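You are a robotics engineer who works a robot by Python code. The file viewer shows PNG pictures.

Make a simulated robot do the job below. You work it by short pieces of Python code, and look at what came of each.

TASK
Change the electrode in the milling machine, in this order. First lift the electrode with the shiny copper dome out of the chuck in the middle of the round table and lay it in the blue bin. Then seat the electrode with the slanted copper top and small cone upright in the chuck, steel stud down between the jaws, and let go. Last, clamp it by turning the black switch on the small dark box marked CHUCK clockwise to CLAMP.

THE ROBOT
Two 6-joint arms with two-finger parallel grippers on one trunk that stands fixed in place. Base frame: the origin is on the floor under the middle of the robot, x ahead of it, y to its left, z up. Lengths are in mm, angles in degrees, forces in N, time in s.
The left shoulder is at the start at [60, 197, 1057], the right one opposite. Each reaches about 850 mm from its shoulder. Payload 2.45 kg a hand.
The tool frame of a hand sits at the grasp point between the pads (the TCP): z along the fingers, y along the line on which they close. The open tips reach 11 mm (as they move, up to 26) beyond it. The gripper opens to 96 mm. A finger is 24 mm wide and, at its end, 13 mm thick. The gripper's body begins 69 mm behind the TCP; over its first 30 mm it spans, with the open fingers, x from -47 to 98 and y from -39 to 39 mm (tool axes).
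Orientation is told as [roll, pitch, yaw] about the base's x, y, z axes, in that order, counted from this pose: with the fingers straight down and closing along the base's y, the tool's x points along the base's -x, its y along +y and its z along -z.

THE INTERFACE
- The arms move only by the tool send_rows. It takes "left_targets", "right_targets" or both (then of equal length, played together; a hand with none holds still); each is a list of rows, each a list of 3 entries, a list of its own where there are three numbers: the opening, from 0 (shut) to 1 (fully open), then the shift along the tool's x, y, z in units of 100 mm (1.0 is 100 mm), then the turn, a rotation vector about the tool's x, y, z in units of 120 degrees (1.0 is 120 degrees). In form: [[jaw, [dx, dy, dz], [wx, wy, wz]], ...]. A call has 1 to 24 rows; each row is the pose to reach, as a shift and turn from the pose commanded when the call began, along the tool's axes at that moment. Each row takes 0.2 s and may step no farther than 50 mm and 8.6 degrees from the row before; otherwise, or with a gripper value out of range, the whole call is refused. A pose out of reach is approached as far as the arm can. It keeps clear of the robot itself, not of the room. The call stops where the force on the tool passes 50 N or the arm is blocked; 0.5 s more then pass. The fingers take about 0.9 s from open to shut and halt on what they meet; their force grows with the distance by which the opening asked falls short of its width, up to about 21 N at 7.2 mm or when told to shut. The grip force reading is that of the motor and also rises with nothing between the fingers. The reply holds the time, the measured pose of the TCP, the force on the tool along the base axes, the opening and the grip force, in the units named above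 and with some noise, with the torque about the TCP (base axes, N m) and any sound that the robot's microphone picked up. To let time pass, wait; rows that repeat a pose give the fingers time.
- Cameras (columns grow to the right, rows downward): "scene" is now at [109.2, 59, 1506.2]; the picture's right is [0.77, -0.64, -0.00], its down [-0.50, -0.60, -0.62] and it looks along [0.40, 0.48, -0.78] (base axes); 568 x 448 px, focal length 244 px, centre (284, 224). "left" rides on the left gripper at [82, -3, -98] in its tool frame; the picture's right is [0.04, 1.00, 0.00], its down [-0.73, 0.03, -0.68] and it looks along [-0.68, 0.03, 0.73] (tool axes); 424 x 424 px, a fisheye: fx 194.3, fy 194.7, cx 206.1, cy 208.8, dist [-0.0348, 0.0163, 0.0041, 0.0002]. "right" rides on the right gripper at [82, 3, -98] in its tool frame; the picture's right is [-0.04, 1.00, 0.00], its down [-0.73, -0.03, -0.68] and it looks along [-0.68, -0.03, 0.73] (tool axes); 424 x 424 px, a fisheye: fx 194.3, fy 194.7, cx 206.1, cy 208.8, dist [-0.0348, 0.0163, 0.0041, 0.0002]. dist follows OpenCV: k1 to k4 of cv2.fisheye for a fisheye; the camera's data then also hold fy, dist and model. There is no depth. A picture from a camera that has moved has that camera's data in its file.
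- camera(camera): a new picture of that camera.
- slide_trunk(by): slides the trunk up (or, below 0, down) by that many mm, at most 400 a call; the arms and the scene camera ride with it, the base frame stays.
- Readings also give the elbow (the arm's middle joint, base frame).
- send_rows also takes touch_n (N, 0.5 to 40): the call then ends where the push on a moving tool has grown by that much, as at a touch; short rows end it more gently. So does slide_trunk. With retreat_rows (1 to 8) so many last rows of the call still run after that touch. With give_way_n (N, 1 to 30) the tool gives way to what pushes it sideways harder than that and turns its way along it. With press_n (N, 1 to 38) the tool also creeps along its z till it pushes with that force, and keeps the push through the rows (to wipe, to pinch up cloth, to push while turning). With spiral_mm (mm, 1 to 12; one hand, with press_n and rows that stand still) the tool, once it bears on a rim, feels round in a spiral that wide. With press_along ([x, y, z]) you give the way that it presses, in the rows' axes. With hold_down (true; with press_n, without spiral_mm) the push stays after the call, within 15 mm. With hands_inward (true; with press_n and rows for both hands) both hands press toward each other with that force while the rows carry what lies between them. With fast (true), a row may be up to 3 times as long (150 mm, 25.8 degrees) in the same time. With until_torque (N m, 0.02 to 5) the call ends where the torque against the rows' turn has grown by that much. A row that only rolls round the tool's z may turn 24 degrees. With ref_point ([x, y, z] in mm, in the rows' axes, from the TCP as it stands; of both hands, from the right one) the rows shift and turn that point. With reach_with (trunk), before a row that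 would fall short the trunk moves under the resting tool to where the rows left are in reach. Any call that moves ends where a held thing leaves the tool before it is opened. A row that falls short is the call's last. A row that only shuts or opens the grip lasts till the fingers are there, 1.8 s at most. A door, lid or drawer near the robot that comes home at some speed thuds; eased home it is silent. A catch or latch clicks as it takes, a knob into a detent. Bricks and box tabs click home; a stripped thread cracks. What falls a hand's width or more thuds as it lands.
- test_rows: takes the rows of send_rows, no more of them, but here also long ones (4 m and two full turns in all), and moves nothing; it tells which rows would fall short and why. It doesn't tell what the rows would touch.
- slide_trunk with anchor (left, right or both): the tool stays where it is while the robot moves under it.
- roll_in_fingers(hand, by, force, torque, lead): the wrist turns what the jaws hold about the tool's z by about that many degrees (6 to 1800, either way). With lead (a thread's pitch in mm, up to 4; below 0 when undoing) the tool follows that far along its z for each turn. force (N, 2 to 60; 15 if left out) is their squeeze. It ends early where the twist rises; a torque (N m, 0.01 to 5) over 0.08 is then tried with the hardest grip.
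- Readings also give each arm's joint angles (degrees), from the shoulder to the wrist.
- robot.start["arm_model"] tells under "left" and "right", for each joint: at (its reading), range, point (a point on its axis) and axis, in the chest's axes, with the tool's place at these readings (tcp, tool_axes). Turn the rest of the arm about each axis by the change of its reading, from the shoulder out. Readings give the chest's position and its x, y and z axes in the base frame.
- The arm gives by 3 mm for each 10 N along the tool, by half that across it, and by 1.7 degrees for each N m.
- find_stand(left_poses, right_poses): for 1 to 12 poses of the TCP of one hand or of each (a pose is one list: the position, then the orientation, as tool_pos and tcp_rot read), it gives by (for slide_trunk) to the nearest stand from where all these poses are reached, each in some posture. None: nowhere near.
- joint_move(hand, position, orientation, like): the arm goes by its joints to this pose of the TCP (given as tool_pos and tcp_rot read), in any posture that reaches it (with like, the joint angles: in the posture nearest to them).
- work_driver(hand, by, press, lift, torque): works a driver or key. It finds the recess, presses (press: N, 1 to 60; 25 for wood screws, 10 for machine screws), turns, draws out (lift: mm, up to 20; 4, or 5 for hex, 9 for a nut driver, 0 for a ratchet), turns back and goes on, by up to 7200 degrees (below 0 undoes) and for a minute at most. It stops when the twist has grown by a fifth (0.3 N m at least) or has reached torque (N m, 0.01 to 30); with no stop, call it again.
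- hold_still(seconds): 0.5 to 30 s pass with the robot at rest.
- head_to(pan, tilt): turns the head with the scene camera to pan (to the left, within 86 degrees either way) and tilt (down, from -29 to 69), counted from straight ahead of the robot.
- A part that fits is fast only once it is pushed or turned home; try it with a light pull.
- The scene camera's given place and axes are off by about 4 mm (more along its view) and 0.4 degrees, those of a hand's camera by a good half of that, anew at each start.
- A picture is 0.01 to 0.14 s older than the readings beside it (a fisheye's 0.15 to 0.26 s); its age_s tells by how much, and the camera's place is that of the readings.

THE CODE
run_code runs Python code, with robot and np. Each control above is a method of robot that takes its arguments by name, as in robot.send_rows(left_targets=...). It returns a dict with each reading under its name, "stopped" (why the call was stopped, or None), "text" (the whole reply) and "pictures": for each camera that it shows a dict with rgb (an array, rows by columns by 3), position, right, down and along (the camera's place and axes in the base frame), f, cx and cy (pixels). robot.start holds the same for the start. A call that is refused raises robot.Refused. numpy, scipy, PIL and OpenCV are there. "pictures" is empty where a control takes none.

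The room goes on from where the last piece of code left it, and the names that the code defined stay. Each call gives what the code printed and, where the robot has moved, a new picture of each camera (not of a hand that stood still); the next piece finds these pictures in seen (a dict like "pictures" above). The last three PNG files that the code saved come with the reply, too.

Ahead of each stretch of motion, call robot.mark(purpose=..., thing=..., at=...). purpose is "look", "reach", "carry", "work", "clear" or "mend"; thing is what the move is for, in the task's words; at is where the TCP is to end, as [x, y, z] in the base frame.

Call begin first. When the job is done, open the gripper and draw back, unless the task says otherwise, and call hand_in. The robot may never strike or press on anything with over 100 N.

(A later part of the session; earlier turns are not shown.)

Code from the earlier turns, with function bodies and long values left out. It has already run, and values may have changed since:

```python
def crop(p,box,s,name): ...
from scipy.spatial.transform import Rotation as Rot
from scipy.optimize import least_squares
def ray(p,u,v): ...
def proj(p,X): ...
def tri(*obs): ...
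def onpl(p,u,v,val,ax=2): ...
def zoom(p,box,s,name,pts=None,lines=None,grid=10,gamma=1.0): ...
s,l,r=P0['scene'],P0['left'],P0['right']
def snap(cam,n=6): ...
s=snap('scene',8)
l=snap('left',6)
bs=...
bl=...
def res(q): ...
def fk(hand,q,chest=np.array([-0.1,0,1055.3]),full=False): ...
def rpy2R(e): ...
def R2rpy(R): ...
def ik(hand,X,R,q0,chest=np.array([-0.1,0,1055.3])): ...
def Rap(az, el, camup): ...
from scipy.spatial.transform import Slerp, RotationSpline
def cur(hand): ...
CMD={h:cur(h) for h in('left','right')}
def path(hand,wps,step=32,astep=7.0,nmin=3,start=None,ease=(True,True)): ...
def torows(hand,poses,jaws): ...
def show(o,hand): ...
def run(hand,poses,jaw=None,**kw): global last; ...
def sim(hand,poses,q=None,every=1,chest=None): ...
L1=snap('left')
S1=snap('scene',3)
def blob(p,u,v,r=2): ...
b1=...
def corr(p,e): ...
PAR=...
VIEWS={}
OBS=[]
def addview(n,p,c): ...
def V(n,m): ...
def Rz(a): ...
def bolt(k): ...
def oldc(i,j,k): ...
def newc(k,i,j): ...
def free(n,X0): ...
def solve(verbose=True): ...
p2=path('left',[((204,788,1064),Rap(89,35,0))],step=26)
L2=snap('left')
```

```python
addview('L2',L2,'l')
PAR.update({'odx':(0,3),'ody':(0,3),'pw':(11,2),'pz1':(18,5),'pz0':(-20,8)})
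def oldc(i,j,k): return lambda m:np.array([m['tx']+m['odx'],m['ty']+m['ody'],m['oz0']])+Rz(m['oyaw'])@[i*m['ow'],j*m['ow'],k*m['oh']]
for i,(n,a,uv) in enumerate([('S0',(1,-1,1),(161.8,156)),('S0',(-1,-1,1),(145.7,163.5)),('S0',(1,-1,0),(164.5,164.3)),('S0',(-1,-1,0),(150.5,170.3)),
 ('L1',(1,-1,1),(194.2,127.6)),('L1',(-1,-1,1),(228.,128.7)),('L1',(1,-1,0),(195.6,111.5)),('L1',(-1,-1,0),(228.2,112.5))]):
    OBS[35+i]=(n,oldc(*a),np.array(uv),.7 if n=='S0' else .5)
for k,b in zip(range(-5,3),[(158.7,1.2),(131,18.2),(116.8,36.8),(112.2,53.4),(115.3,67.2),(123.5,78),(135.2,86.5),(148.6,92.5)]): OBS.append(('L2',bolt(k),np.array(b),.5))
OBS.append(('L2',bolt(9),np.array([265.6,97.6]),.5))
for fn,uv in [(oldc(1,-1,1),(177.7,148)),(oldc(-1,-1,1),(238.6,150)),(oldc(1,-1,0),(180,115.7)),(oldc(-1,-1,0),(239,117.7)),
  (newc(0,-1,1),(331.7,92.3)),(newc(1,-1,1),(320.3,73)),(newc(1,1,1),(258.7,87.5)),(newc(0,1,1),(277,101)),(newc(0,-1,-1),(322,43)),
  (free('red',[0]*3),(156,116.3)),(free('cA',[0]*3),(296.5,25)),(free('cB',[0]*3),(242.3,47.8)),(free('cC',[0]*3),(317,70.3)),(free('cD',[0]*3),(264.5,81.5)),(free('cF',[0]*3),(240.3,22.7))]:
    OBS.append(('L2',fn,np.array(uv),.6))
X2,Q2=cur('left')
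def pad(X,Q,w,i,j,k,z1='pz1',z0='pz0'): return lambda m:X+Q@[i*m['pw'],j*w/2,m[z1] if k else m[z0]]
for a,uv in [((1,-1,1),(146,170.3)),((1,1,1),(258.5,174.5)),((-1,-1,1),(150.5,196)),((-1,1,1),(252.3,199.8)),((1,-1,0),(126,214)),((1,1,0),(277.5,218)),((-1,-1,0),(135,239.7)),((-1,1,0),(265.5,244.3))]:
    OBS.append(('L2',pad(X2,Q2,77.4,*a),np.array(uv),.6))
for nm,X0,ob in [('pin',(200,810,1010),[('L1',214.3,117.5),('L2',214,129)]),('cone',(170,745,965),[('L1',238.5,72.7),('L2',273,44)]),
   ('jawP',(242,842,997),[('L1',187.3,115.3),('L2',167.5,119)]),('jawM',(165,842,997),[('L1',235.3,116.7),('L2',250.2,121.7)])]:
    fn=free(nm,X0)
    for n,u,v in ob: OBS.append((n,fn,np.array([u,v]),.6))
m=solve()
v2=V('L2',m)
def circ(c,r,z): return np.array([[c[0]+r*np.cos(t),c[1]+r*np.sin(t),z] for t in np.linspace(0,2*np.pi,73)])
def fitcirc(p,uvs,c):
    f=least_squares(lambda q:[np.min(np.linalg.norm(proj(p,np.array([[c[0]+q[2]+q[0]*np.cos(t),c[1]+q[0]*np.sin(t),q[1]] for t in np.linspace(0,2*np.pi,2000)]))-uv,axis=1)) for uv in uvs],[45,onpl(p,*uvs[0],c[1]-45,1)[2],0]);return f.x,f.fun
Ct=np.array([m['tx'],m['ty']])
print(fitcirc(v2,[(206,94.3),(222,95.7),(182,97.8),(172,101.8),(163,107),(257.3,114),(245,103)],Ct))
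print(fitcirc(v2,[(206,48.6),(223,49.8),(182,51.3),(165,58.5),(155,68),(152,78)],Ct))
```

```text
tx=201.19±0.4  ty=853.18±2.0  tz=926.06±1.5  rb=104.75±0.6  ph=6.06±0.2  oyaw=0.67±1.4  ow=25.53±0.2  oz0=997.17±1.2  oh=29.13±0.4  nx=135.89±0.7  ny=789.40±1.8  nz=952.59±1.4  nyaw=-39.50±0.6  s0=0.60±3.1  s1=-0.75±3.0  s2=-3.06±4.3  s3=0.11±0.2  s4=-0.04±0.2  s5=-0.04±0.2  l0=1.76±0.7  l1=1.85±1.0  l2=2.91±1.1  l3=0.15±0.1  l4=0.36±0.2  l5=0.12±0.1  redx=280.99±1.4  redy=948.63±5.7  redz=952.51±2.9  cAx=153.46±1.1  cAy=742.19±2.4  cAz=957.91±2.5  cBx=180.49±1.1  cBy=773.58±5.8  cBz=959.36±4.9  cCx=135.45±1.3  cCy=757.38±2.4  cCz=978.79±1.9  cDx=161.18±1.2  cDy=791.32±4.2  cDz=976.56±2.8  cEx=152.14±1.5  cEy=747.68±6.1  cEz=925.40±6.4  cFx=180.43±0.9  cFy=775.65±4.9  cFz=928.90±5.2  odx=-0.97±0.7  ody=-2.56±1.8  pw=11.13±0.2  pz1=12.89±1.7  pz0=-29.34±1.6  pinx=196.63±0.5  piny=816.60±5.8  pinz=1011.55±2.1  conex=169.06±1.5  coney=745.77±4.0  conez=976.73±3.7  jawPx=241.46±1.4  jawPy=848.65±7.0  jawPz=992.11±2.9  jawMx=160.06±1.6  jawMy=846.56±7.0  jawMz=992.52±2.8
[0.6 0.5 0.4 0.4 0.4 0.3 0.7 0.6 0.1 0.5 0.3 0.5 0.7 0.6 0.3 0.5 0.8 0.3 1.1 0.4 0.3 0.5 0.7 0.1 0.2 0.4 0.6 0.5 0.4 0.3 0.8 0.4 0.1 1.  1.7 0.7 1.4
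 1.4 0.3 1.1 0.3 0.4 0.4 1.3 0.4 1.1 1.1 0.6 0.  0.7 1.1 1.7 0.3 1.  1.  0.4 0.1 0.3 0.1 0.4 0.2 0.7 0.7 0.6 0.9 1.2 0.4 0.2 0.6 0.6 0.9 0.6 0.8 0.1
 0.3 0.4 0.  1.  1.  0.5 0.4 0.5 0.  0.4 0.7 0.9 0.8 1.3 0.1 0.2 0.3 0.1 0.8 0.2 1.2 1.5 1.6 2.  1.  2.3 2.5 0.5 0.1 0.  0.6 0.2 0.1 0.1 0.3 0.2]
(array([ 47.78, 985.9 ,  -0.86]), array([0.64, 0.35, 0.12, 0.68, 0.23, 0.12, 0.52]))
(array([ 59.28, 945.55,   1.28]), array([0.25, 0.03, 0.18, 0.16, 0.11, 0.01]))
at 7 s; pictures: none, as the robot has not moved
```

```python
G_old=np.array([200.4,850,1019.5]);R_old=Rap(90,35,0)
robot.mark(purpose='reach',thing='electrode with the shiny copper dome',at=G_old.tolist())
p3=path('left',[(G_old,R_old)],step=16)
o=run('left',p3,jaw=.72)
if not o['stopped'] and np.linalg.norm(o['left_wrist_force'])<4:
    L3=robot.camera(camera='left')['pictures']['left'];X3,Q3=cur('left');W3=o['left_gripper_width']
    o=run('left',[p3[-1]],jaw=0.)
L4=snap('left');X4,Q4=cur('left')
zoom(L4,(110,70,310,270),6,'a.png',gamma=.7)
```

```text
t 8.7 stopped None {'tool_pos': [199.9, 849.3, 1020.0], 'tcp_rot': [0.1, -54.8, 89.8], 'wrist_force': [0.5, 0.2, 0.1], 'wrist_torque': [0.01, -0.02, 0.03], 'gripper_width': 68.3, 'finger_force': 0.1, 'joint angles': [71.2, 20.7, 0.0, 86.9, -94.9, 18.2, 100.2], 'elbow': [106.0, 435.8, 1289.7], "left joints allow a turn about the tool's z of": [270.0, -70.0]} chest [-0.2, -0.0, 1055.3]
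t 9.9 stopped None {'tool_pos': [199.6, 849.7, 1020.4], 'tcp_rot': [-0.4, -55.1, 90.2], 'wrist_force': [-0.5, -0.4, 0.8], 'mean force': [-0.57, 0.28, 0.2], 'wrist_torque': [0.04, 0.01, -0.02], 'gripper_width': 51.2, 'finger_force': 20.8, 'joint angles': [71.3, 20.7, 0.0, 87.0, -96.5, 18.1, 101.9], 'elbow': [106.0, 435.8, 1289.7], "left joints allow a turn about the tool's z of": [270.0, -70.0]} chest [-0.3, -0.0, 1055.3]
at 10 s; pictures: scene, left, a.png
```

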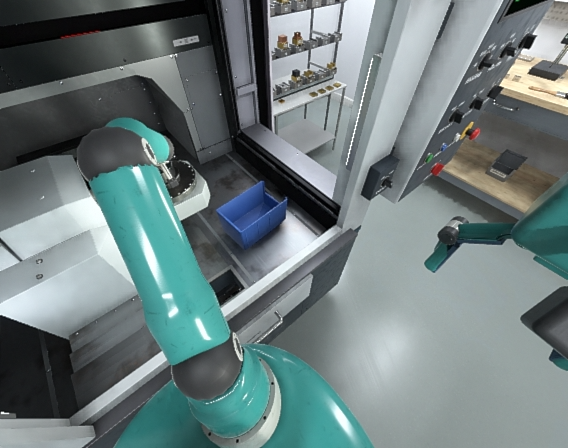

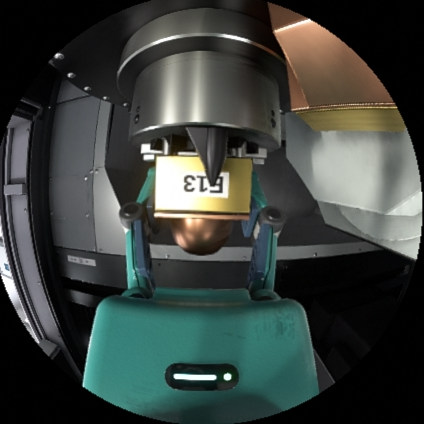

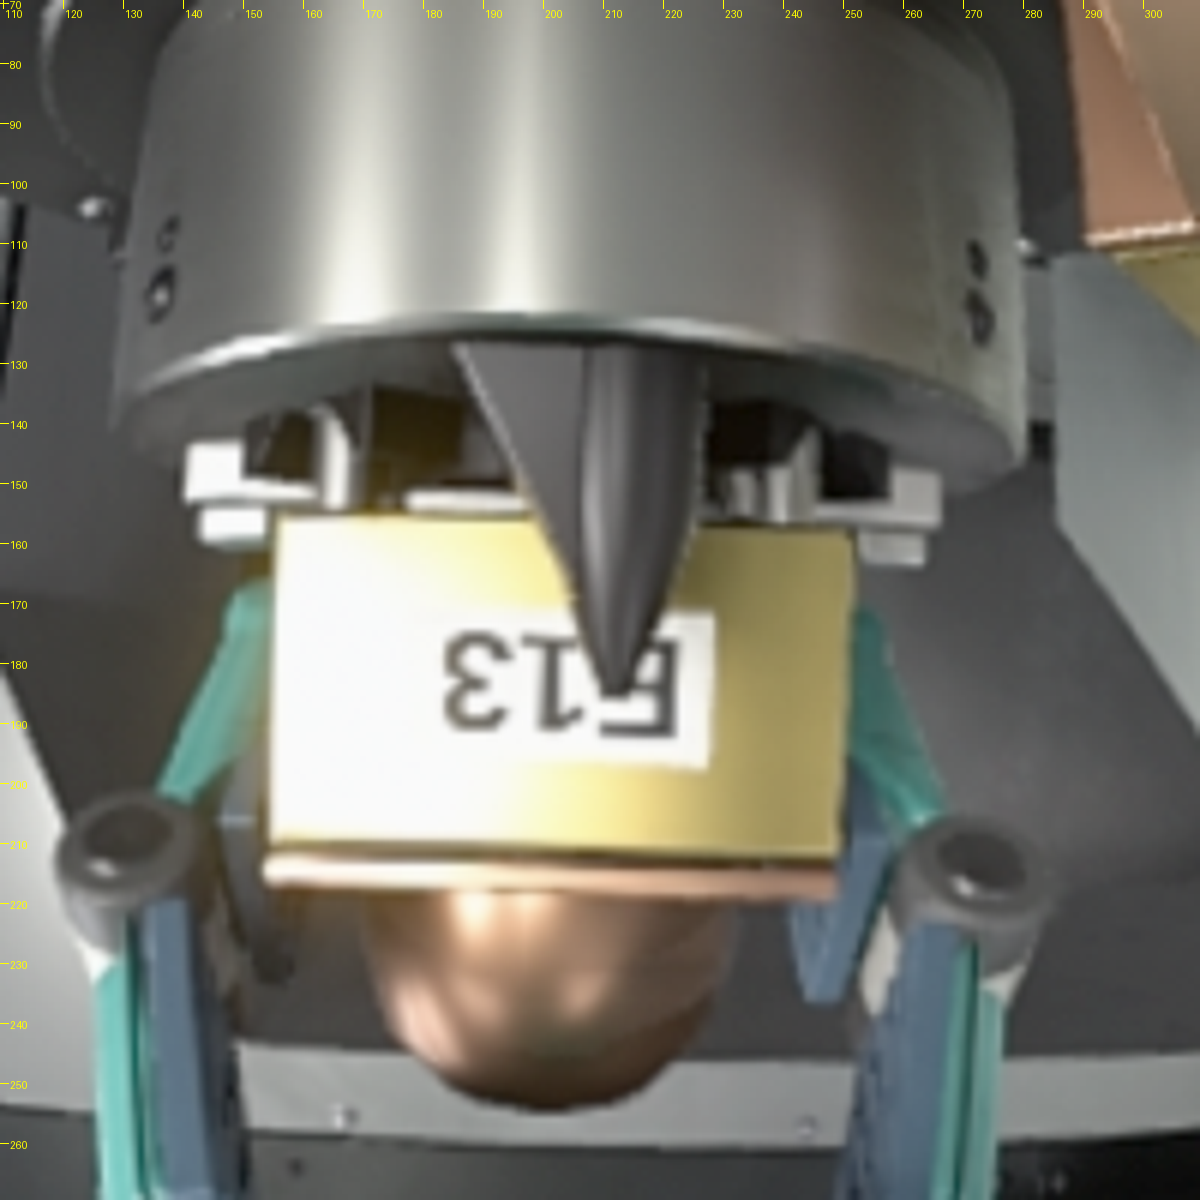

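```python
robot.mark(purpose='carry',thing='electrode with the shiny copper dome',at=[415,622,750])
p4=path('left',[(G_old+[0,0,78],R_old)],step=10)
o=run('left',p4,touch_n=24)
L5=snap('left');X5,Q5=cur('left')
zoom(L5,(110,10,310,230),5,'a.png',gamma=.7)
zoom(L5,(135,10,280,100),9,'b.png',gamma=.55)
```

```text
t 14.2 stopped None {'tool_pos': [200.5, 850.0, 1097.1], 'tcp_rot': [-0.3, -54.8, 90.1], 'wrist_force': [0.2, -0.1, -10.7], 'wrist_torque': [-0.14, -0.03, 0.01], 'gripper_width': 51.0, 'finger_force': 20.8, 'joint angles': [70.1, 15.0, 0.0, 80.6, -62.5, 21.6, 66.2], 'elbow': [101.6, 413.5, 1312.8], "left joints allow a turn about the tool's z of": [240.0, -100.0]} chest [0.7, 1.2, 1055.8]
at 14 s; pictures: scene, left, a.png, b.png
```

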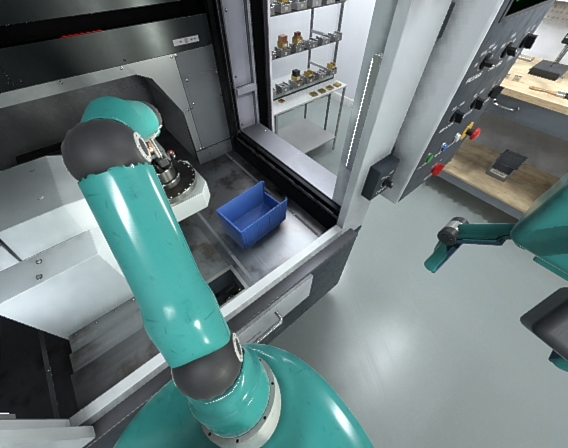

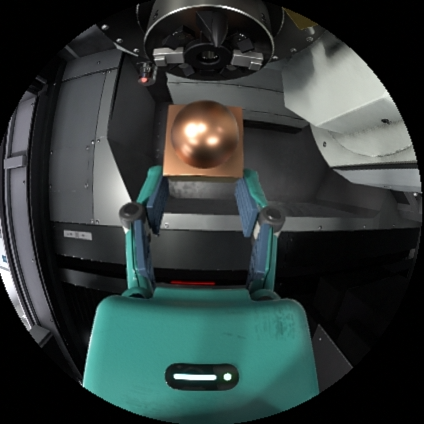

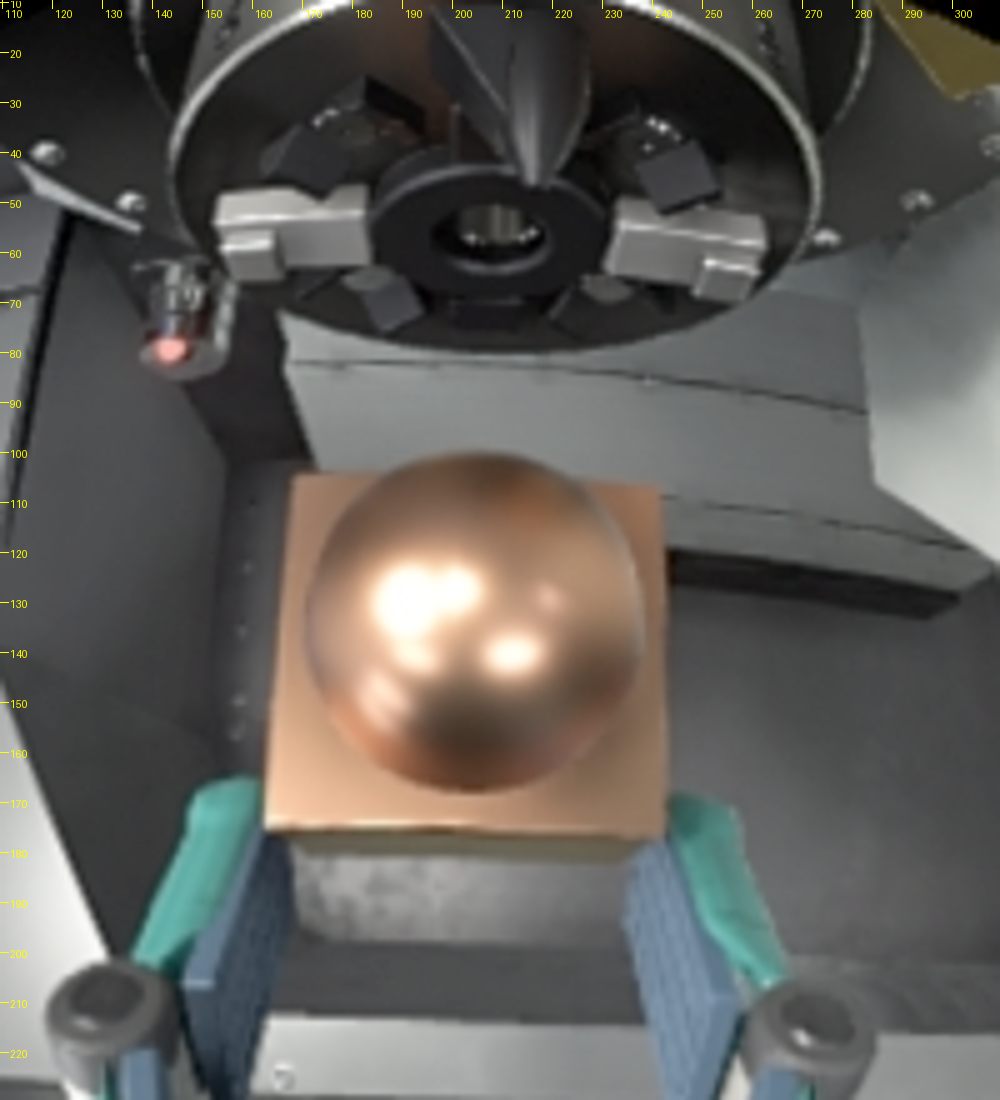

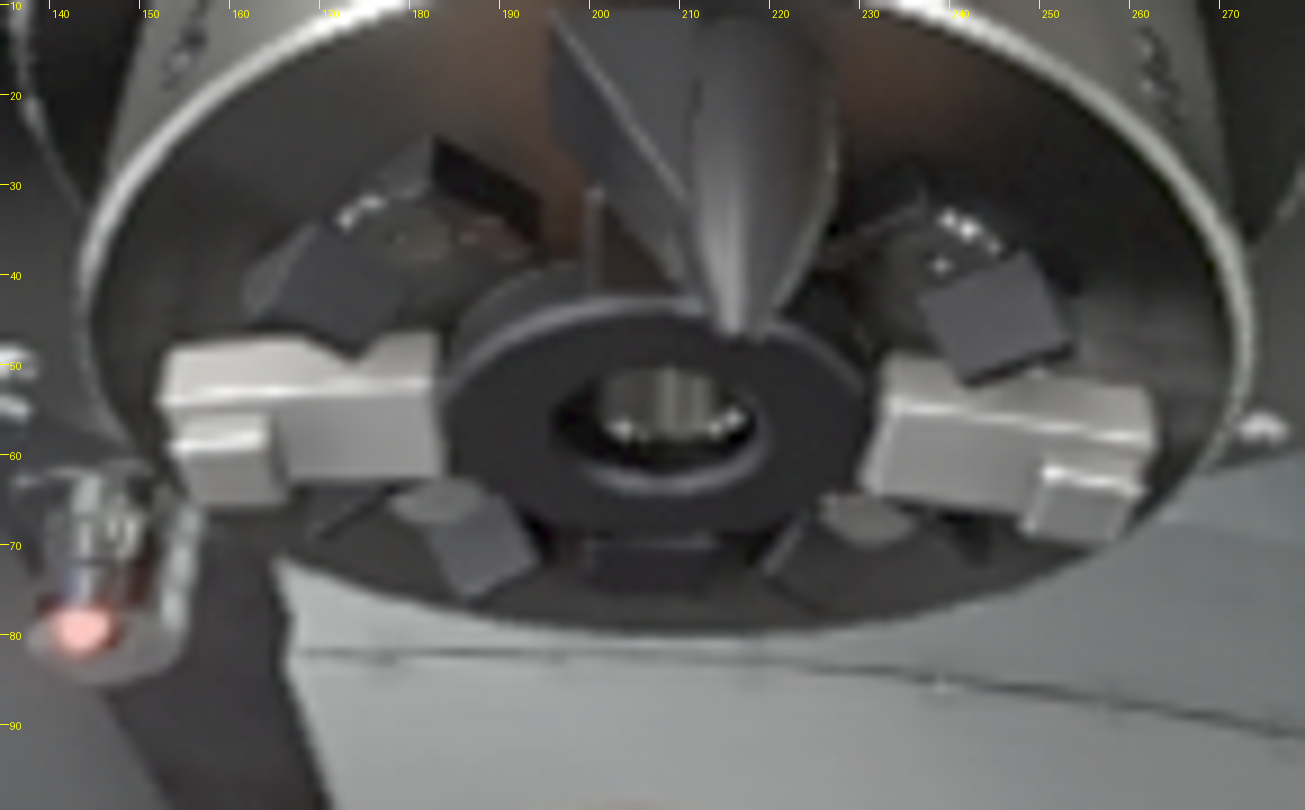

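```python
addview('L4',L4,'l');addview('L5',L5,'l')
PAR['ow']=(25.6,.3);PAR.update({'pz1c':(20,5),'pz0c':(-22,8)})
for fn,uv in [(oldc(1,-1,1),(153.7,210.8)),(oldc(-1,-1,1),(249.8,213.3)),(oldc(1,-1,0),(154.7,155.2)),(oldc(-1,-1,0),(252,158)),
   (free('pin',[0]*3),(212.2,185.5)),(free('jawP',[0]*3),(140,152.5)),(free('jawM',[0]*3),(266.3,156.7)),(newc(1,1,1),(294,112)),(bolt(2),(125,104))]:
    OBS.append(('L4',fn,np.array(uv),.6))
for fn,uv in [(free('pin',[0]*3),(216.5,46.3)),(free('jawP',[0]*3),(152.3,54.3)),(free('jawM',[0]*3),(262.7,58.2)),(free('red',[0]*3),(143.5,79.3)),(bolt(1),(118.8,40)),(bolt(2),(135.7,50)),(bolt(9),(293,49.5)),(bolt(8),(274.7,57)),
   (pad(X5,Q5,51,1,-1,0,'pz1c','pz0c'),(152.3,206)),(pad(X5,Q5,51,1,1,0,'pz1c','pz0c'),(252.7,209)),(pad(X5,Q5,51,1,-1,1,'pz1c','pz0c'),(165,165.7)),(pad(X5,Q5,51,-1,-1,1,'pz1c','pz0c'),(168.7,190)),(pad(X5,Q5,51,-1,1,1,'pz1c','pz0c'),(234.3,192))]:
    OBS.append(('L5',fn,np.array(uv),.7))
m=solve()
def pnp(p,pts,uvs,X0,Q0):
    pts=np.array(pts,float)
    def F(x): return (proj(p,x[:3]+pts@(Rot.from_rotvec(x[3:]).as_matrix()@Q0).T)-uvs).ravel()
    f=least_squares(F,np.r_[X0,0,0,0]);return f.x[:3],Rot.from_rotvec(f.x[3:]).as_matrix()@Q0,np.abs(f.fun).max()
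v5=V('L5',m);w=25.5
Xp,Qp,e=pnp(v5,[(w,-w,0),(-w,-w,0),(-w,w,0),(w,w,0)],np.array([(168,104),(242,106.7),(243,177),(162.2,175.3)]),X5+[0,0,-25],Rot.from_euler('x',95,degrees=True).as_matrix())
print('plate centre rel TCP',Xp-X5,'axis',Qp[:,2],e)
print('pad tip',Q5@[0,0,m['pz1c']],Q5@[11,0,m['pz1c']],Q5@[-11,0,m['pz1c']])
print('brass corners',[ (Xp+Qp@[0,j*w,k]-X5)[1:] for j in(1,-1) for k in(0,-32)])
print(robot.camera(camera='left')['text'])
```

```text
tx=200.75±0.4  ty=851.06±1.7  tz=927.29±1.3  rb=103.95±0.5  ph=6.30±0.2  oyaw=0.50±1.2  ow=25.39±0.1  oz0=997.04±0.9  oh=29.07±0.3  nx=135.89±0.6  ny=788.88±1.5  nz=952.73±1.1  nyaw=-39.54±0.5  s0=0.13±3.0  s1=-1.50±3.1  s2=-0.78±4.0  s3=0.12±0.2  s4=-0.06±0.2  s5=-0.15±0.2  l0=1.36±0.4  l1=1.76±1.0  l2=3.74±1.0  l3=0.17±0.1  l4=0.46±0.1  l5=0.13±0.1  redx=280.52±1.3  redy=948.91±4.5  redz=952.38±2.5  cAx=153.51±1.1  cAy=742.07±2.3  cAz=957.88±2.5  cBx=180.39±1.1  cBy=773.88±5.7  cBz=958.98±4.9  cCx=135.50±1.3  cCy=757.20±2.3  cCz=978.75±1.8  cDx=161.10±1.2  cDy=791.30±4.1  cDz=976.41±2.7  cEx=152.17±1.5  cEy=747.50±6.0  cEz=925.53±6.3  cFx=180.38±0.9  cFy=775.59±4.9  cFz=928.82±5.2  odx=-0.54±0.6  ody=-0.46±1.3  pw=11.08±0.2  pz1=13.06±1.5  pz0=-29.20±1.4  pinx=196.27±0.3  piny=815.82±1.5  pinz=1012.10±0.9  conex=169.04±1.5  coney=745.85±3.9  conez=976.54±3.7  jawPx=241.12±0.5  jawPy=847.31±1.8  jawPz=992.27±1.1  jawMx=159.91±0.5  jawMy=846.31±1.8  jawMz=992.18±1.0  pz1c=19.56±1.6  pz0c=-22.97±1.5
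[ 0.8  0.6  0.5  0.3  0.5  0.4  0.7  0.5  0.1  0.3  0.5  0.9  0.6  0.5  0.5  0.5  0.6  0.2  1.4  0.8  0.3  0.3  1.   0.2  0.1  0.3  0.6  0.6  0.4
  0.4  0.6  0.3  0.3  0.7  2.   0.7  1.6  1.5  0.4  1.1  0.5  0.5  0.9  1.3  0.4  1.2  1.   0.6  0.1  0.8  1.3  1.7  0.4  0.9  1.   0.4  0.3  0.5
  0.1  0.4  0.2  0.6  0.7  0.5  0.9  1.2  0.4  0.2  0.6  0.6  1.5  1.   1.2  0.1  0.3  0.6  0.3  1.4  0.7  0.7  0.4  0.4  0.4  0.5  0.7  0.7  1.1
  1.4  0.2  0.1  0.3  0.1  0.8  0.2  1.4  1.3  1.8  2.   1.1  2.4  2.4  0.7  0.4  1.   0.5  0.2  0.2  0.4  0.3  0.3  0.7  0.5  0.6  0.9  0.5  0.4
  0.3  0.7  0.8  0.4  0.2  0.3  0.4  0.9  1.  28.  28.4  0.8  1.   1.8  1.3  2.2]
plate centre rel TCP [  0.17   1.98 -38.05] axis [ 0.   -0.99 -0.11] 0.3434711600877449
pad tip [  0.07  15.99 -11.28] [  0.09   9.64 -20.27] [ 0.06 22.33 -2.29]
brass corners [array([ -0.91, -12.72]), array([30.89, -9.09]), array([  4.87, -63.39]), array([ 36.66, -59.76])]
taken
at 14 s; pictures: none, as the robot has not moved
```

```python
OBS[:]=[ob for ob in OBS if np.linalg.norm(proj(V(ob[0],m),ob[1](m))-ob[2])<10]
def smooth(hand,wps,n,start=None,ramp=.3):
    d=path(hand,wps,step=2,astep=.45,ease=(False,False),start=start);d=[start or CMD[hand]]+d
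    t=(np.arange(n)+.5)/n;w=np.sin(np.pi/2*np.clip(np.minimum(t,1-t)/ramp,0,1));sc=np.cumsum(w)/w.sum()*(len(d)-1)
    XX=np.array([a for a,b in d]);fr=Slerp(np.arange(len(d)),Rot.from_matrix([b for a,b in d]))
    out=[(np.array([np.interp(k,np.arange(len(d)),XX[:,i]) for i in range(3)]),fr(min(k,len(d)-1)).as_matrix()) for k in sc]
    a=[d[0]]+out
    print('max step',max(np.linalg.norm(a[i+1][0]-a[i][0]) for i in range(n)).round(1),max(np.degrees(Rot.from_matrix(a[i+1][1]@a[i][1].T).magnitude()) for i in range(n)).round(1))
    return out
p5=smooth('left',[((335,725,1070),Rap(50,35,0)),((448,626,905),Rap(5,41,0))],24)
q=sim('left',p5,every=2)
q=sim('left',path('left',[((448,626,785),Rap(4,70,0))],start=p5[-1]),q=q,every=2)
print(robot.test_rows(left_targets=torows('left',p5,[0]*len(p5)))['text'])
```

```text
max step 22.4 5.0
0 [ 202.  848. 1097.] [ 70.  15.   0.  82. -65.  21.  68.] 0.0 [ 102.  412. 1314.  201.  667. 1225.]
2 [ 216.  835. 1097.] [ 69.  13.   0.  85. -67.  19.  69.] 0.0 [ 100.  404. 1321.  203.  654. 1224.]
4 [ 241.  812. 1095.] [ 67.  10.   0.  91. -70.  14.  69.] 0.0 [  97.  391. 1331.  207.  634. 1222.]
6 [ 272.  783. 1090.] [ 66.   8.   0.  96. -75.   8.  71.] 0.0 [  94.  380. 1339.  211.  612. 1217.]
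8 [ 304.  753. 1081.] [  64.    7.    0.  101. -104.    1.   94.] 0.0 [  92.  373. 1343.  215.  595. 1208.]
10 [ 334.  726. 1070.] [ 63.   7.   0. 103. -81.  -7.  65.] 0.0 [  93.  373. 1344.  218.  586. 1198.]
12 [ 363.  700. 1052.] [ 62.   8.   0. 104. -91. -13.  69.] 0.0 [  99.  379. 1339.  227.  584. 1183.]
14 [ 388.  677. 1024.] [ 62.  12.   0. 104. -93. -18.  64.] 0.0 [ 109.  393. 1328.  238.  586. 1158.]
16 [410. 658. 990.] [ 61.  16.   0. 103. -95. -23.  60.] 0.0 [ 122.  411. 1311.  251.  591. 1128.]
18 [428. 643. 954.] [ 61.  22.   0. 101. -97. -27.  56.] 0.0 [ 137.  429. 1290.  263.  599. 1095.]
20 [441. 632. 924.] [  61.   27.    0.   98. -101.  -30.   55.] 0.0 [ 149.  444. 1270.  274.  606. 1068.]
22 [447. 627. 907.] [  60.   29.    0.   96. -103.  -32.   54.] 0.0 [ 156.  452. 1257.  281.  611. 1052.]
23 [448. 626. 905.] [  60.   30.    0.   96. -103.  -32.   54.] 0.0 [ 157.  453. 1255.  281.  611. 1050.]
0 [448. 626. 895.] [  60.   31.    0.   95. -107.  -30.   58.] 0.0 [ 161.  454. 1251.  288.  612. 1047.]
2 [448. 626. 845.] [  57.   36.    0.   89. -134.  -24.   84.] 0.0 [ 184.  462. 1227.  323.  616. 1028.]
4 [448. 626. 795.] [  54.   44.    0.   80. -164.  -27.  113.] 4.7 [ 210.  469. 1191.  359.  620.  998.]
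5 [448. 626. 785.] [  55.   45.    0.   80. -164.  -27.  113.] 15.1 [ 211.  472. 1183.  359.  622.  988.]
every row is in reach
at 14 s; pictures: scene
```

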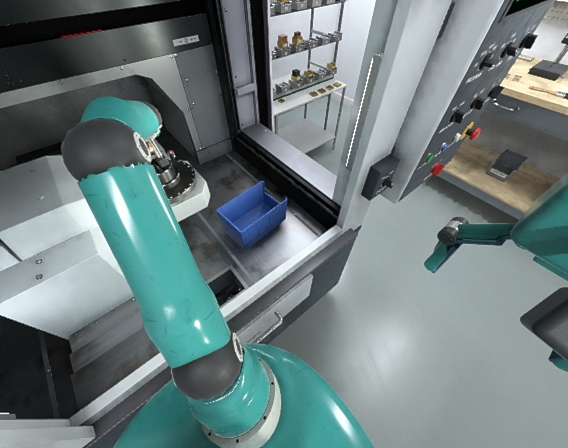

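```python
p5=smooth('left',[((300,840,1120),Rap(75,37,0)),((400,785,1125),Rap(53,39,0)),((460,700,1085),Rap(27,40,0)),((455,640,1000),Rap(9,41,0)),((448,626,905),Rap(5,42,0))],24,ramp=.22)
q=sim('left',p5,every=1)
q=sim('left',path('left',[((448,626,785),Rap(4,70,0))],start=p5[-1]),q=q,every=2)
print(robot.test_rows(left_targets=torows('left',p5,[0]*len(p5)))['text'])
```

```text
max step 26.7 6.0
0 [ 204.  850. 1099.] [ 70.  15.   0.  81. -64.  22.  67.] 0.0 [ 103.  413. 1313.  203.  669. 1226.]
1 [ 215.  850. 1102.] [ 69.  15.   0.  80. -60.  22.  63.] 0.0 [ 105.  414. 1312.  209.  669. 1230.]
2 [ 233.  849. 1107.] [ 68.  16.   0.  78. -56.  22.  57.] 0.0 [ 108.  414. 1311.  218.  669. 1236.]
3 [ 255.  847. 1113.] [ 66.  16.   0.  76. -50.  22.  50.] 0.0 [ 113.  415. 1309.  230.  669. 1243.]
4 [ 280.  843. 1118.] [ 64.  17.   0.  73. -43.  23.  41.] 0.0 [ 119.  417. 1307.  244.  669. 1250.]
5 [ 306.  839. 1121.] [ 62.  18.   0.  71. -36.  23.  32.] 0.0 [ 125.  419. 1304.  257.  669. 1254.]
6 [ 332.  830. 1122.] [ 61.  19.   0.  70. -29.  23.  23.] 0.0 [ 129.  419. 1302.  268.  666. 1257.]
7 [ 355.  818. 1124.] [ 59.  19.   0.  70. -22.  23.  15.] 0.0 [ 133.  417. 1303.  278.  661. 1260.]
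8 [ 378.  803. 1125.] [ 58.  19.   0.  70. -16.  23.   6.] 0.0 [ 135.  414. 1304.  288.  654. 1262.]
9 [ 399.  786. 1125.] [56. 18.  0. 70. -9. 24. -3.] 0.0 [ 137.  412. 1306.  296.  648. 1264.]
10 [ 417.  769. 1122.] [ 55.  18.   0.  72.   0.  24. -15.] 0.0 [ 138.  410. 1308.  301.  642. 1262.]
11 [ 434.  750. 1115.] [ 54.  18.   0.  74.   8.  24. -25.] 0.0 [ 140.  408. 1309.  307.  636. 1256.]
12 [ 449.  730. 1105.] [ 54.  18.   0.  76.  17.  24. -37.] 0.0 [ 141.  406. 1309.  311.  629. 1246.]
13 [ 458.  710. 1092.] [ 53.  18.   0.  79.  27.  25. -50.] 0.0 [ 140.  406. 1310.  312.  624. 1234.]
14 [ 460.  690. 1077.] [ 54.  17.   0.  82.  36.  26. -64.] 0.0 [ 138.  406. 1311.  306.  620. 1220.]
15 [ 459.  672. 1057.] [ 55.  17.   0.  87.  45.  27. -75.] 0.0 [ 136.  406. 1311.  300.  614. 1201.]
16 [ 457.  656. 1036.] [ 56.  18.   0.  90.  52.  28. -86.] 0.0 [ 136.  409. 1309.  296.  611. 1180.]
17 [ 456.  644. 1012.] [ 57.  19.   0.  92.  57.  30. -96.] 0.0 [ 139.  416. 1302.  291.  611. 1157.]
18 [454. 637. 987.] [  58.   21.    0.   93.   61.   31. -104.] 0.0 [ 143.  424. 1293.  289.  612. 1132.]
19 [452. 631. 961.] [  58.   23.    0.   95.   66.   31. -111.] 0.0 [ 147.  432. 1284.  287.  610. 1108.]
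20 [451. 628. 938.] [  59.   26.    0.   96.   70.   31. -116.] 0.0 [ 151.  439. 1274.  286.  610. 1086.]
21 [449. 626. 920.] [  60.   28.    0.   96.   73.   31. -120.] 0.0 [ 155.  446. 1265.  285.  610. 1068.]
22 [448. 626. 909.] [  60.   29.    0.   96.   74.   31. -123.] 0.0 [ 157.  450. 1259.  284.  611. 1057.]
23 [448. 626. 905.] [  60.   30.    0.   96.   75.   31. -124.] 0.0 [ 158.  452. 1256.  284.  612. 1053.]
0 [448. 626. 895.] [  60.   30.    0.   95.   71.   29. -120.] 0.0 [ 162.  454. 1252.  290.  612. 1050.]
2 [448. 626. 845.] [ 57.  36.   0.  88.  44.  24. -94.] 0.0 [ 185.  462. 1227.  324.  616. 1029.]
4 [448. 626. 795.] [ 54.  44.   0.  80.  13.  27. -64.] 0.0 [ 212.  468. 1191.  364.  620. 1000.]
5 [448. 626. 785.] [ 53.  45.   0.  77.   8.  29. -59.] 0.0 [ 218.  469. 1182.  372.  621.  993.]
every row is in reach
at 14 s; pictures: scene
```

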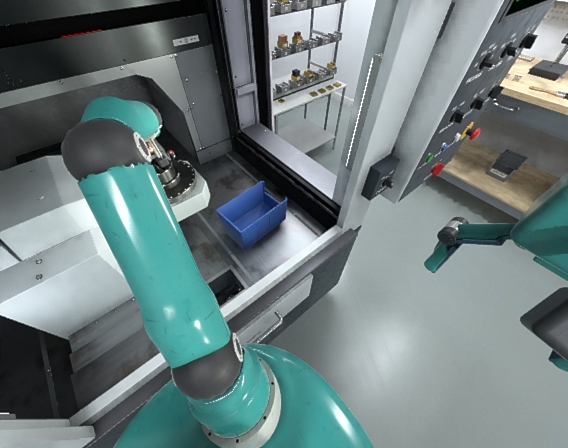

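```python
col,e=tri((s,200,164),(l,371.5,150.5));print(col,e)
col2,e=tri((S1,152,79),(L1,158,200));print(col2,e)
assert col[1]>985
robot.mark(purpose='carry',thing='electrode with the shiny copper dome',at=[448,626,788])
o=run('left',p5);print(o['text'][-300:])
L6=snap('left',2);X6,Q6=cur('left');S6=snap('scene',1)
zoom(L6,(60,0,360,240),4,'a.png',gamma=.7)
zoom(S6,(195,140,305,260),9,'b.png',gamma=.7)
```

```text
[ 427.41 1122.65  716.44] [1.11 1.11]
[ 361.76 1137.9  1130.75] [2.3 2.3]
t 19.2 stopped None {'tool_pos': [447.3, 626.1, 906.6], 'tcp_rot': [0.5, -48.0, 4.8], 'wrist_force': [-0.1, 0.2, -9.9], 'wrist_torque': [-0.01, 0.07, -0.04], 'gripper_width': 51.0, 'finger_force': 20.5, 'joint angles': [60.0, 28.9, 0.0, 96.2, 74.8, 30.7, -123.7], 'elbow': [157.4, 449.9, 1257.6], "left joints allow a turn about the tool's z of": [50.0, -290.0]} chest [0.6, 0.3, 1055.0]
 112.1, 52.1]
right_elbow: [141.5, -190.5, 1383.2]
left joints allow a turn about the tool's z of: [50.0, -290.0]
trunk travel left (down, up): [-532.0, 58.0]
chest position: [0.6, 0.3, 1055.0]
chest axes: [[1.0, 0.0, -0.0011], [0.0, 1.0, -0.0009], [0.0011, 0.0009, 1.0]]
head pan, tilt: [50.5, 51.5]
at 19 s; pictures: scene, left, a.png, b.png
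```

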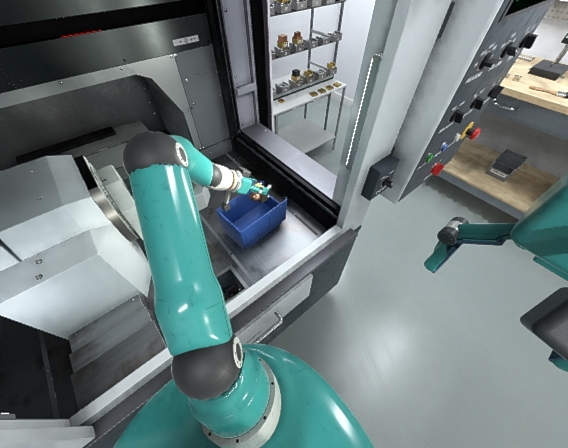

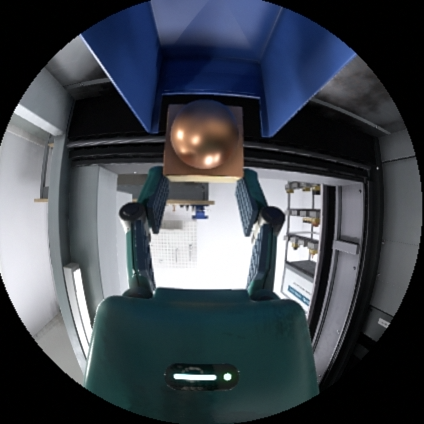

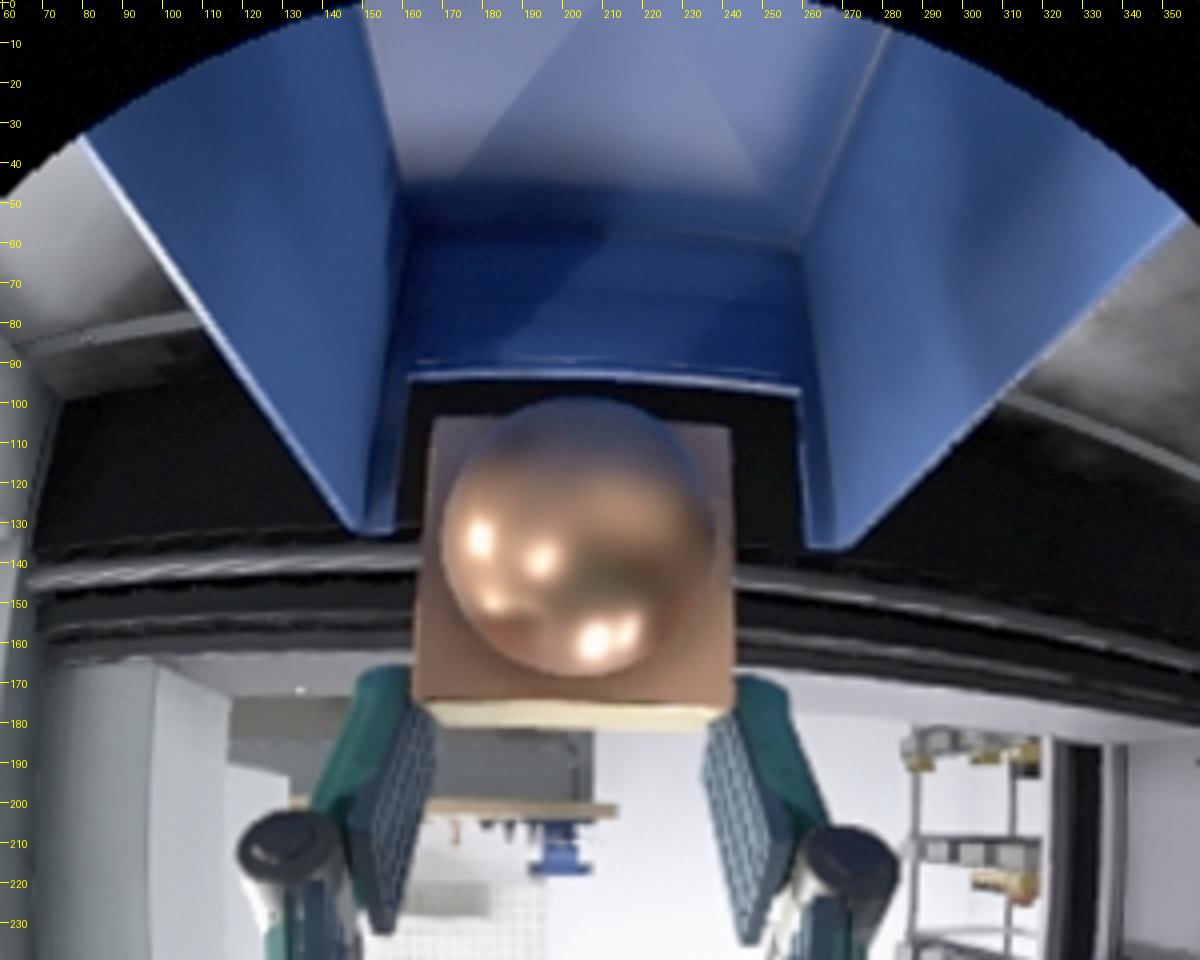

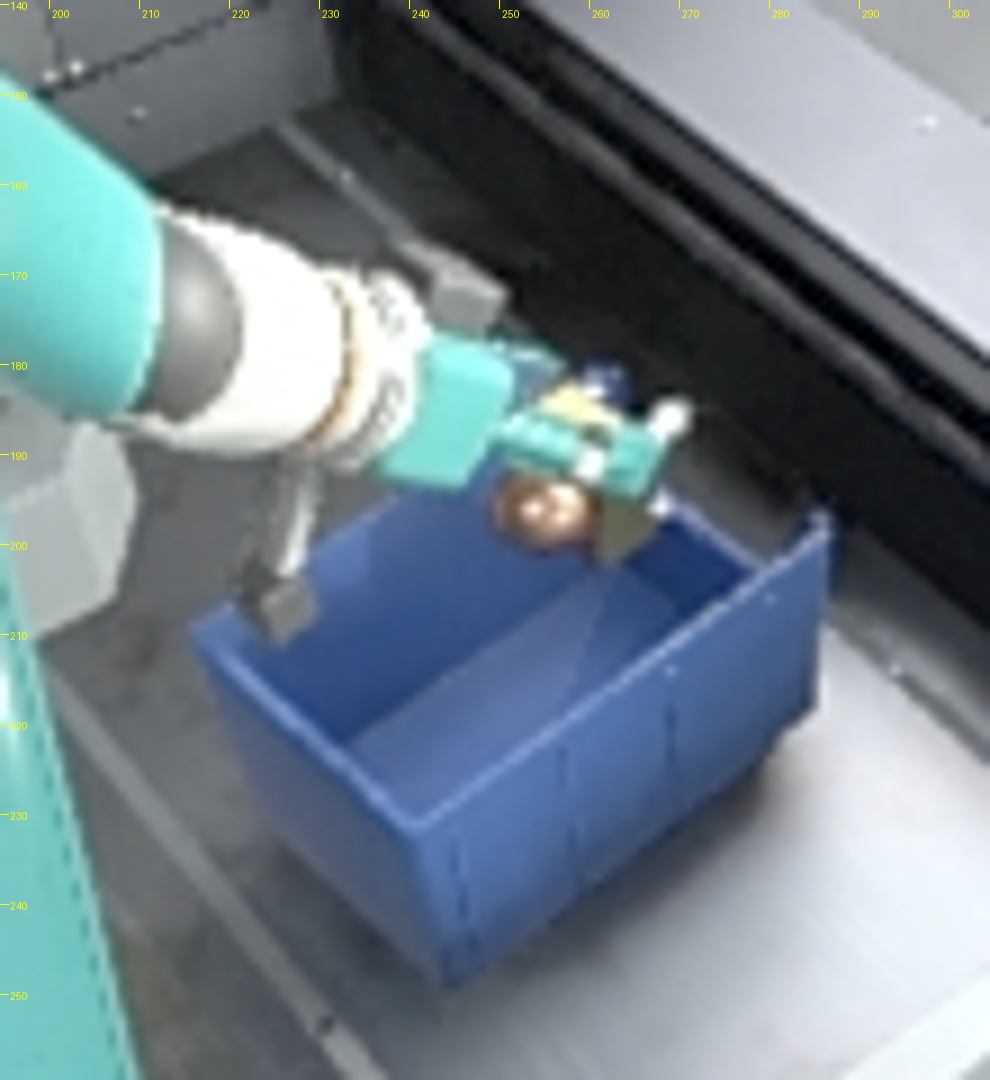

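```python
def cl(p): return corr(p,np.array([m['l%d'%i] for i in range(6)]))
def cs(p): return corr(p,np.array([m['s%d'%i] for i in range(6)]))
v6=cl(L6);vs=V('S0',m);vl=V('L0',m);vs6=cs(S6)
print('inner floor far',tri((vs,263,202.5),(vl,286,154),(v6,259.5,62)))
print('rim far +x',tri((vs,262,180.5),(vl,298,173.5),(v6,271,136.5)))
print('rim near +x',tri((vs,286.7,198),(vl,256,173),(v6,146.5,132)))
print('rim near -x',tri((vs,240.5,231),(vl,261,96),(r,359,114)))
print('rim far -x',tri((vs,216,210),(vl,312.5,101.5),(r,383,118)))
print('low wall far',tri((vs,264.5,191.5),(vl,290.5,163.5),(v6,259,97.5)))
print([onpl(v6,u,v,718) for u,v in((259.5,62),(161,57),(281,7),(150,2))])
Xe=X6+Q6@Q5.T@(Xp-X5);Qe=Q6@Q5.T@Qp
for d in (0,32,50,60,70,80): print(d,proj(vs6,Xe-Qe[:,2]*d))
print('dome',proj(vs6,Xe+Qe[:,2]*12),'cam',proj(vs6,L6['position']))
EP=np.array([Q5.T@(Xp+Qp@np.array(a)-X5) for a in [(0,-w,0),(0,-w,-32),(0,-8,-70),(0,8,-70),(0,0,35)]])
for el in(50,60,65,70,75):
    print(el,(EP@Rap(0,el,0).T)[:,[0,2]].round().tolist(),(np.array([(92,0,-88),(109,0,-107),(89,0,-126)])@Rap(0,el,0).T)[:,[0,2]].round().tolist())
```

```text
inner floor far (array([523.32, 711.41, 707.28]), array([1.72, 1.12, 0.63]))
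rim far +x (array([533.18, 718.23, 824.1 ]), array([1.5 , 3.45, 2.05]))
rim near +x (array([543.52, 571.13, 827.35]), array([2.23, 0.6 , 2.45]))
rim near -x (array([313.98, 546.56, 830.58]), array([3.12, 0.24, 3.27]))
rim far -x (array([300.59, 697.06, 820.87]), array([2.08, 0.48, 1.77]))
low wall far (array([530.97, 707.13, 770.06]), array([1.93, 1.75, 0.21]))
[array([513.84, 706.65, 718.  ]), array([524.66, 576.73, 718.  ]), array([419.48, 695.76, 718.  ]), array([434.98, 570.79, 718.  ])]
0 [256.81 194.58]
32 [263.26 190.39]
50 [266.8  188.09]
60 [268.74 186.83]
70 [270.67 185.58]
80 [272.57 184.35]
dome [254.34 196.18] cam [228.04 203.99]
50 [[-11.0, -63.0], [20.0, -67.0], [60.0, -55.0], [63.0, -39.0], [-42.0, -32.0]] [[-127.0, 8.0], [-152.0, 12.0], [-149.0, 39.0]]
60 [[-22.0, -60.0], [8.0, -70.0], [50.0, -65.0], [55.0, -50.0], [-47.0, -24.0]] [[-124.0, 30.0], [-148.0, 38.0], [-140.0, 65.0]]
65 [[-27.0, -57.0], [2.0, -70.0], [44.0, -69.0], [50.0, -54.0], [-49.0, -20.0]] [[-121.0, 41.0], [-144.0, 51.0], [-134.0, 77.0]]
70 [[-32.0, -55.0], [-4.0, -70.0], [38.0, -73.0], [45.0, -59.0], [-51.0, -16.0]] [[-117.0, 51.0], [-139.0, 63.0], [-127.0, 88.0]]
75 [[-37.0, -52.0], [-10.0, -69.0], [31.0, -76.0], [40.0, -62.0], [-52.0, -11.0]] [[-112.0, 61.0], [-133.0, 75.0], [-119.0, 99.0]]
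at 19 s; pictures: none, as the robot has not moved
```

```python
robot.mark(purpose='carry',thing='electrode with the shiny copper dome',at=[456,635,779])
p6=smooth('left',[((454,633,850),Rap(5.5,49,0)),((456,635,798),Rap(5.5,63,0))],9)
o=run('left',p6)
if not o['stopped'] and o['left_wrist_force'][2]<-7:
    p7=path('left',[((456,635,768),Rap(5.5,68,0))],step=5,ease=(False,False))
    o=run('left',p7,touch_n=6)
print(o['text'][:300])
L7=snap('left',2);S7=snap('scene',1)
zoom(L7,(60,0,360,240),4,'a.png',gamma=.7)
zoom(S7,(195,140,305,260),9,'b.png',gamma=.7)
```

```text
max step 16.6 3.7
t 21.5 stopped None {'tool_pos': [456.5, 635.4, 799.5], 'tcp_rot': [0.2, -27.2, 5.5], 'wrist_force': [0.1, 0.3, -10.8], 'wrist_torque': [0.02, -0.06, -0.03], 'gripper_width': 51.0, 'finger_force': 20.7, 'joint angles': [55.0, 43.3, 0.0, 80.1, 24.3, 24.8, -73.6], 'elbow': [206.5, 469.3, 1190.4], "left joints allow a turn about the tool's z of": [100.0, -240.0]} chest [0.5, 0.2, 1055.0]
t 23.5 stopped stopped in row 7 (left hand): the force on the tool changed by as much as was asked; the commanded pose now lies on the row's line, as far along as the tool got {'tool_pos': [456.8, 634.0, 776.4], 'tcp_rot': [0.0, -22.6, 5.6], 'wrist_force': [0.3, -0.5, -10.1], 'wrist_torque': [0.02, -0.08, 0.01], 'gripper_width': 51.0, 'finger_force': 20.9, 'joint angles': [54.0, 47.1, 0.0, 75.6, 13.5, 27.1, -63.0], 'elbow': [218.2, 471.6, 1171.9], "left joints allow a turn about the tool's z of": [110.0, -230.0]} chest [0.4, 0.0, 1054.8]
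{'stopped in row 7 (left hand)': "the force on the tool changed by as much as was asked; the commanded pose now lies on the row's line, as far along as the tool got"}
t: 23.5
left_tool_pos: [456.8, 634.0, 776.4]
left_tcp_rot: [0.0, -22.6, 5.6]
left_wrist_force: [0.3, -0.5, -10.1]
left_wrist_torque: [0.02, -0.08, 0.01]
left_gripper_width: 51.0
left_finger_force: 20.9
left_joint angles: [54.0, 47.1, 0.0, 75.6, 13.5, 27.1, -63.0]
left_elbow: [218.2, 471.6, 1171.9]
r
at 24 s; pictures: scene, left, a.png, b.png
```

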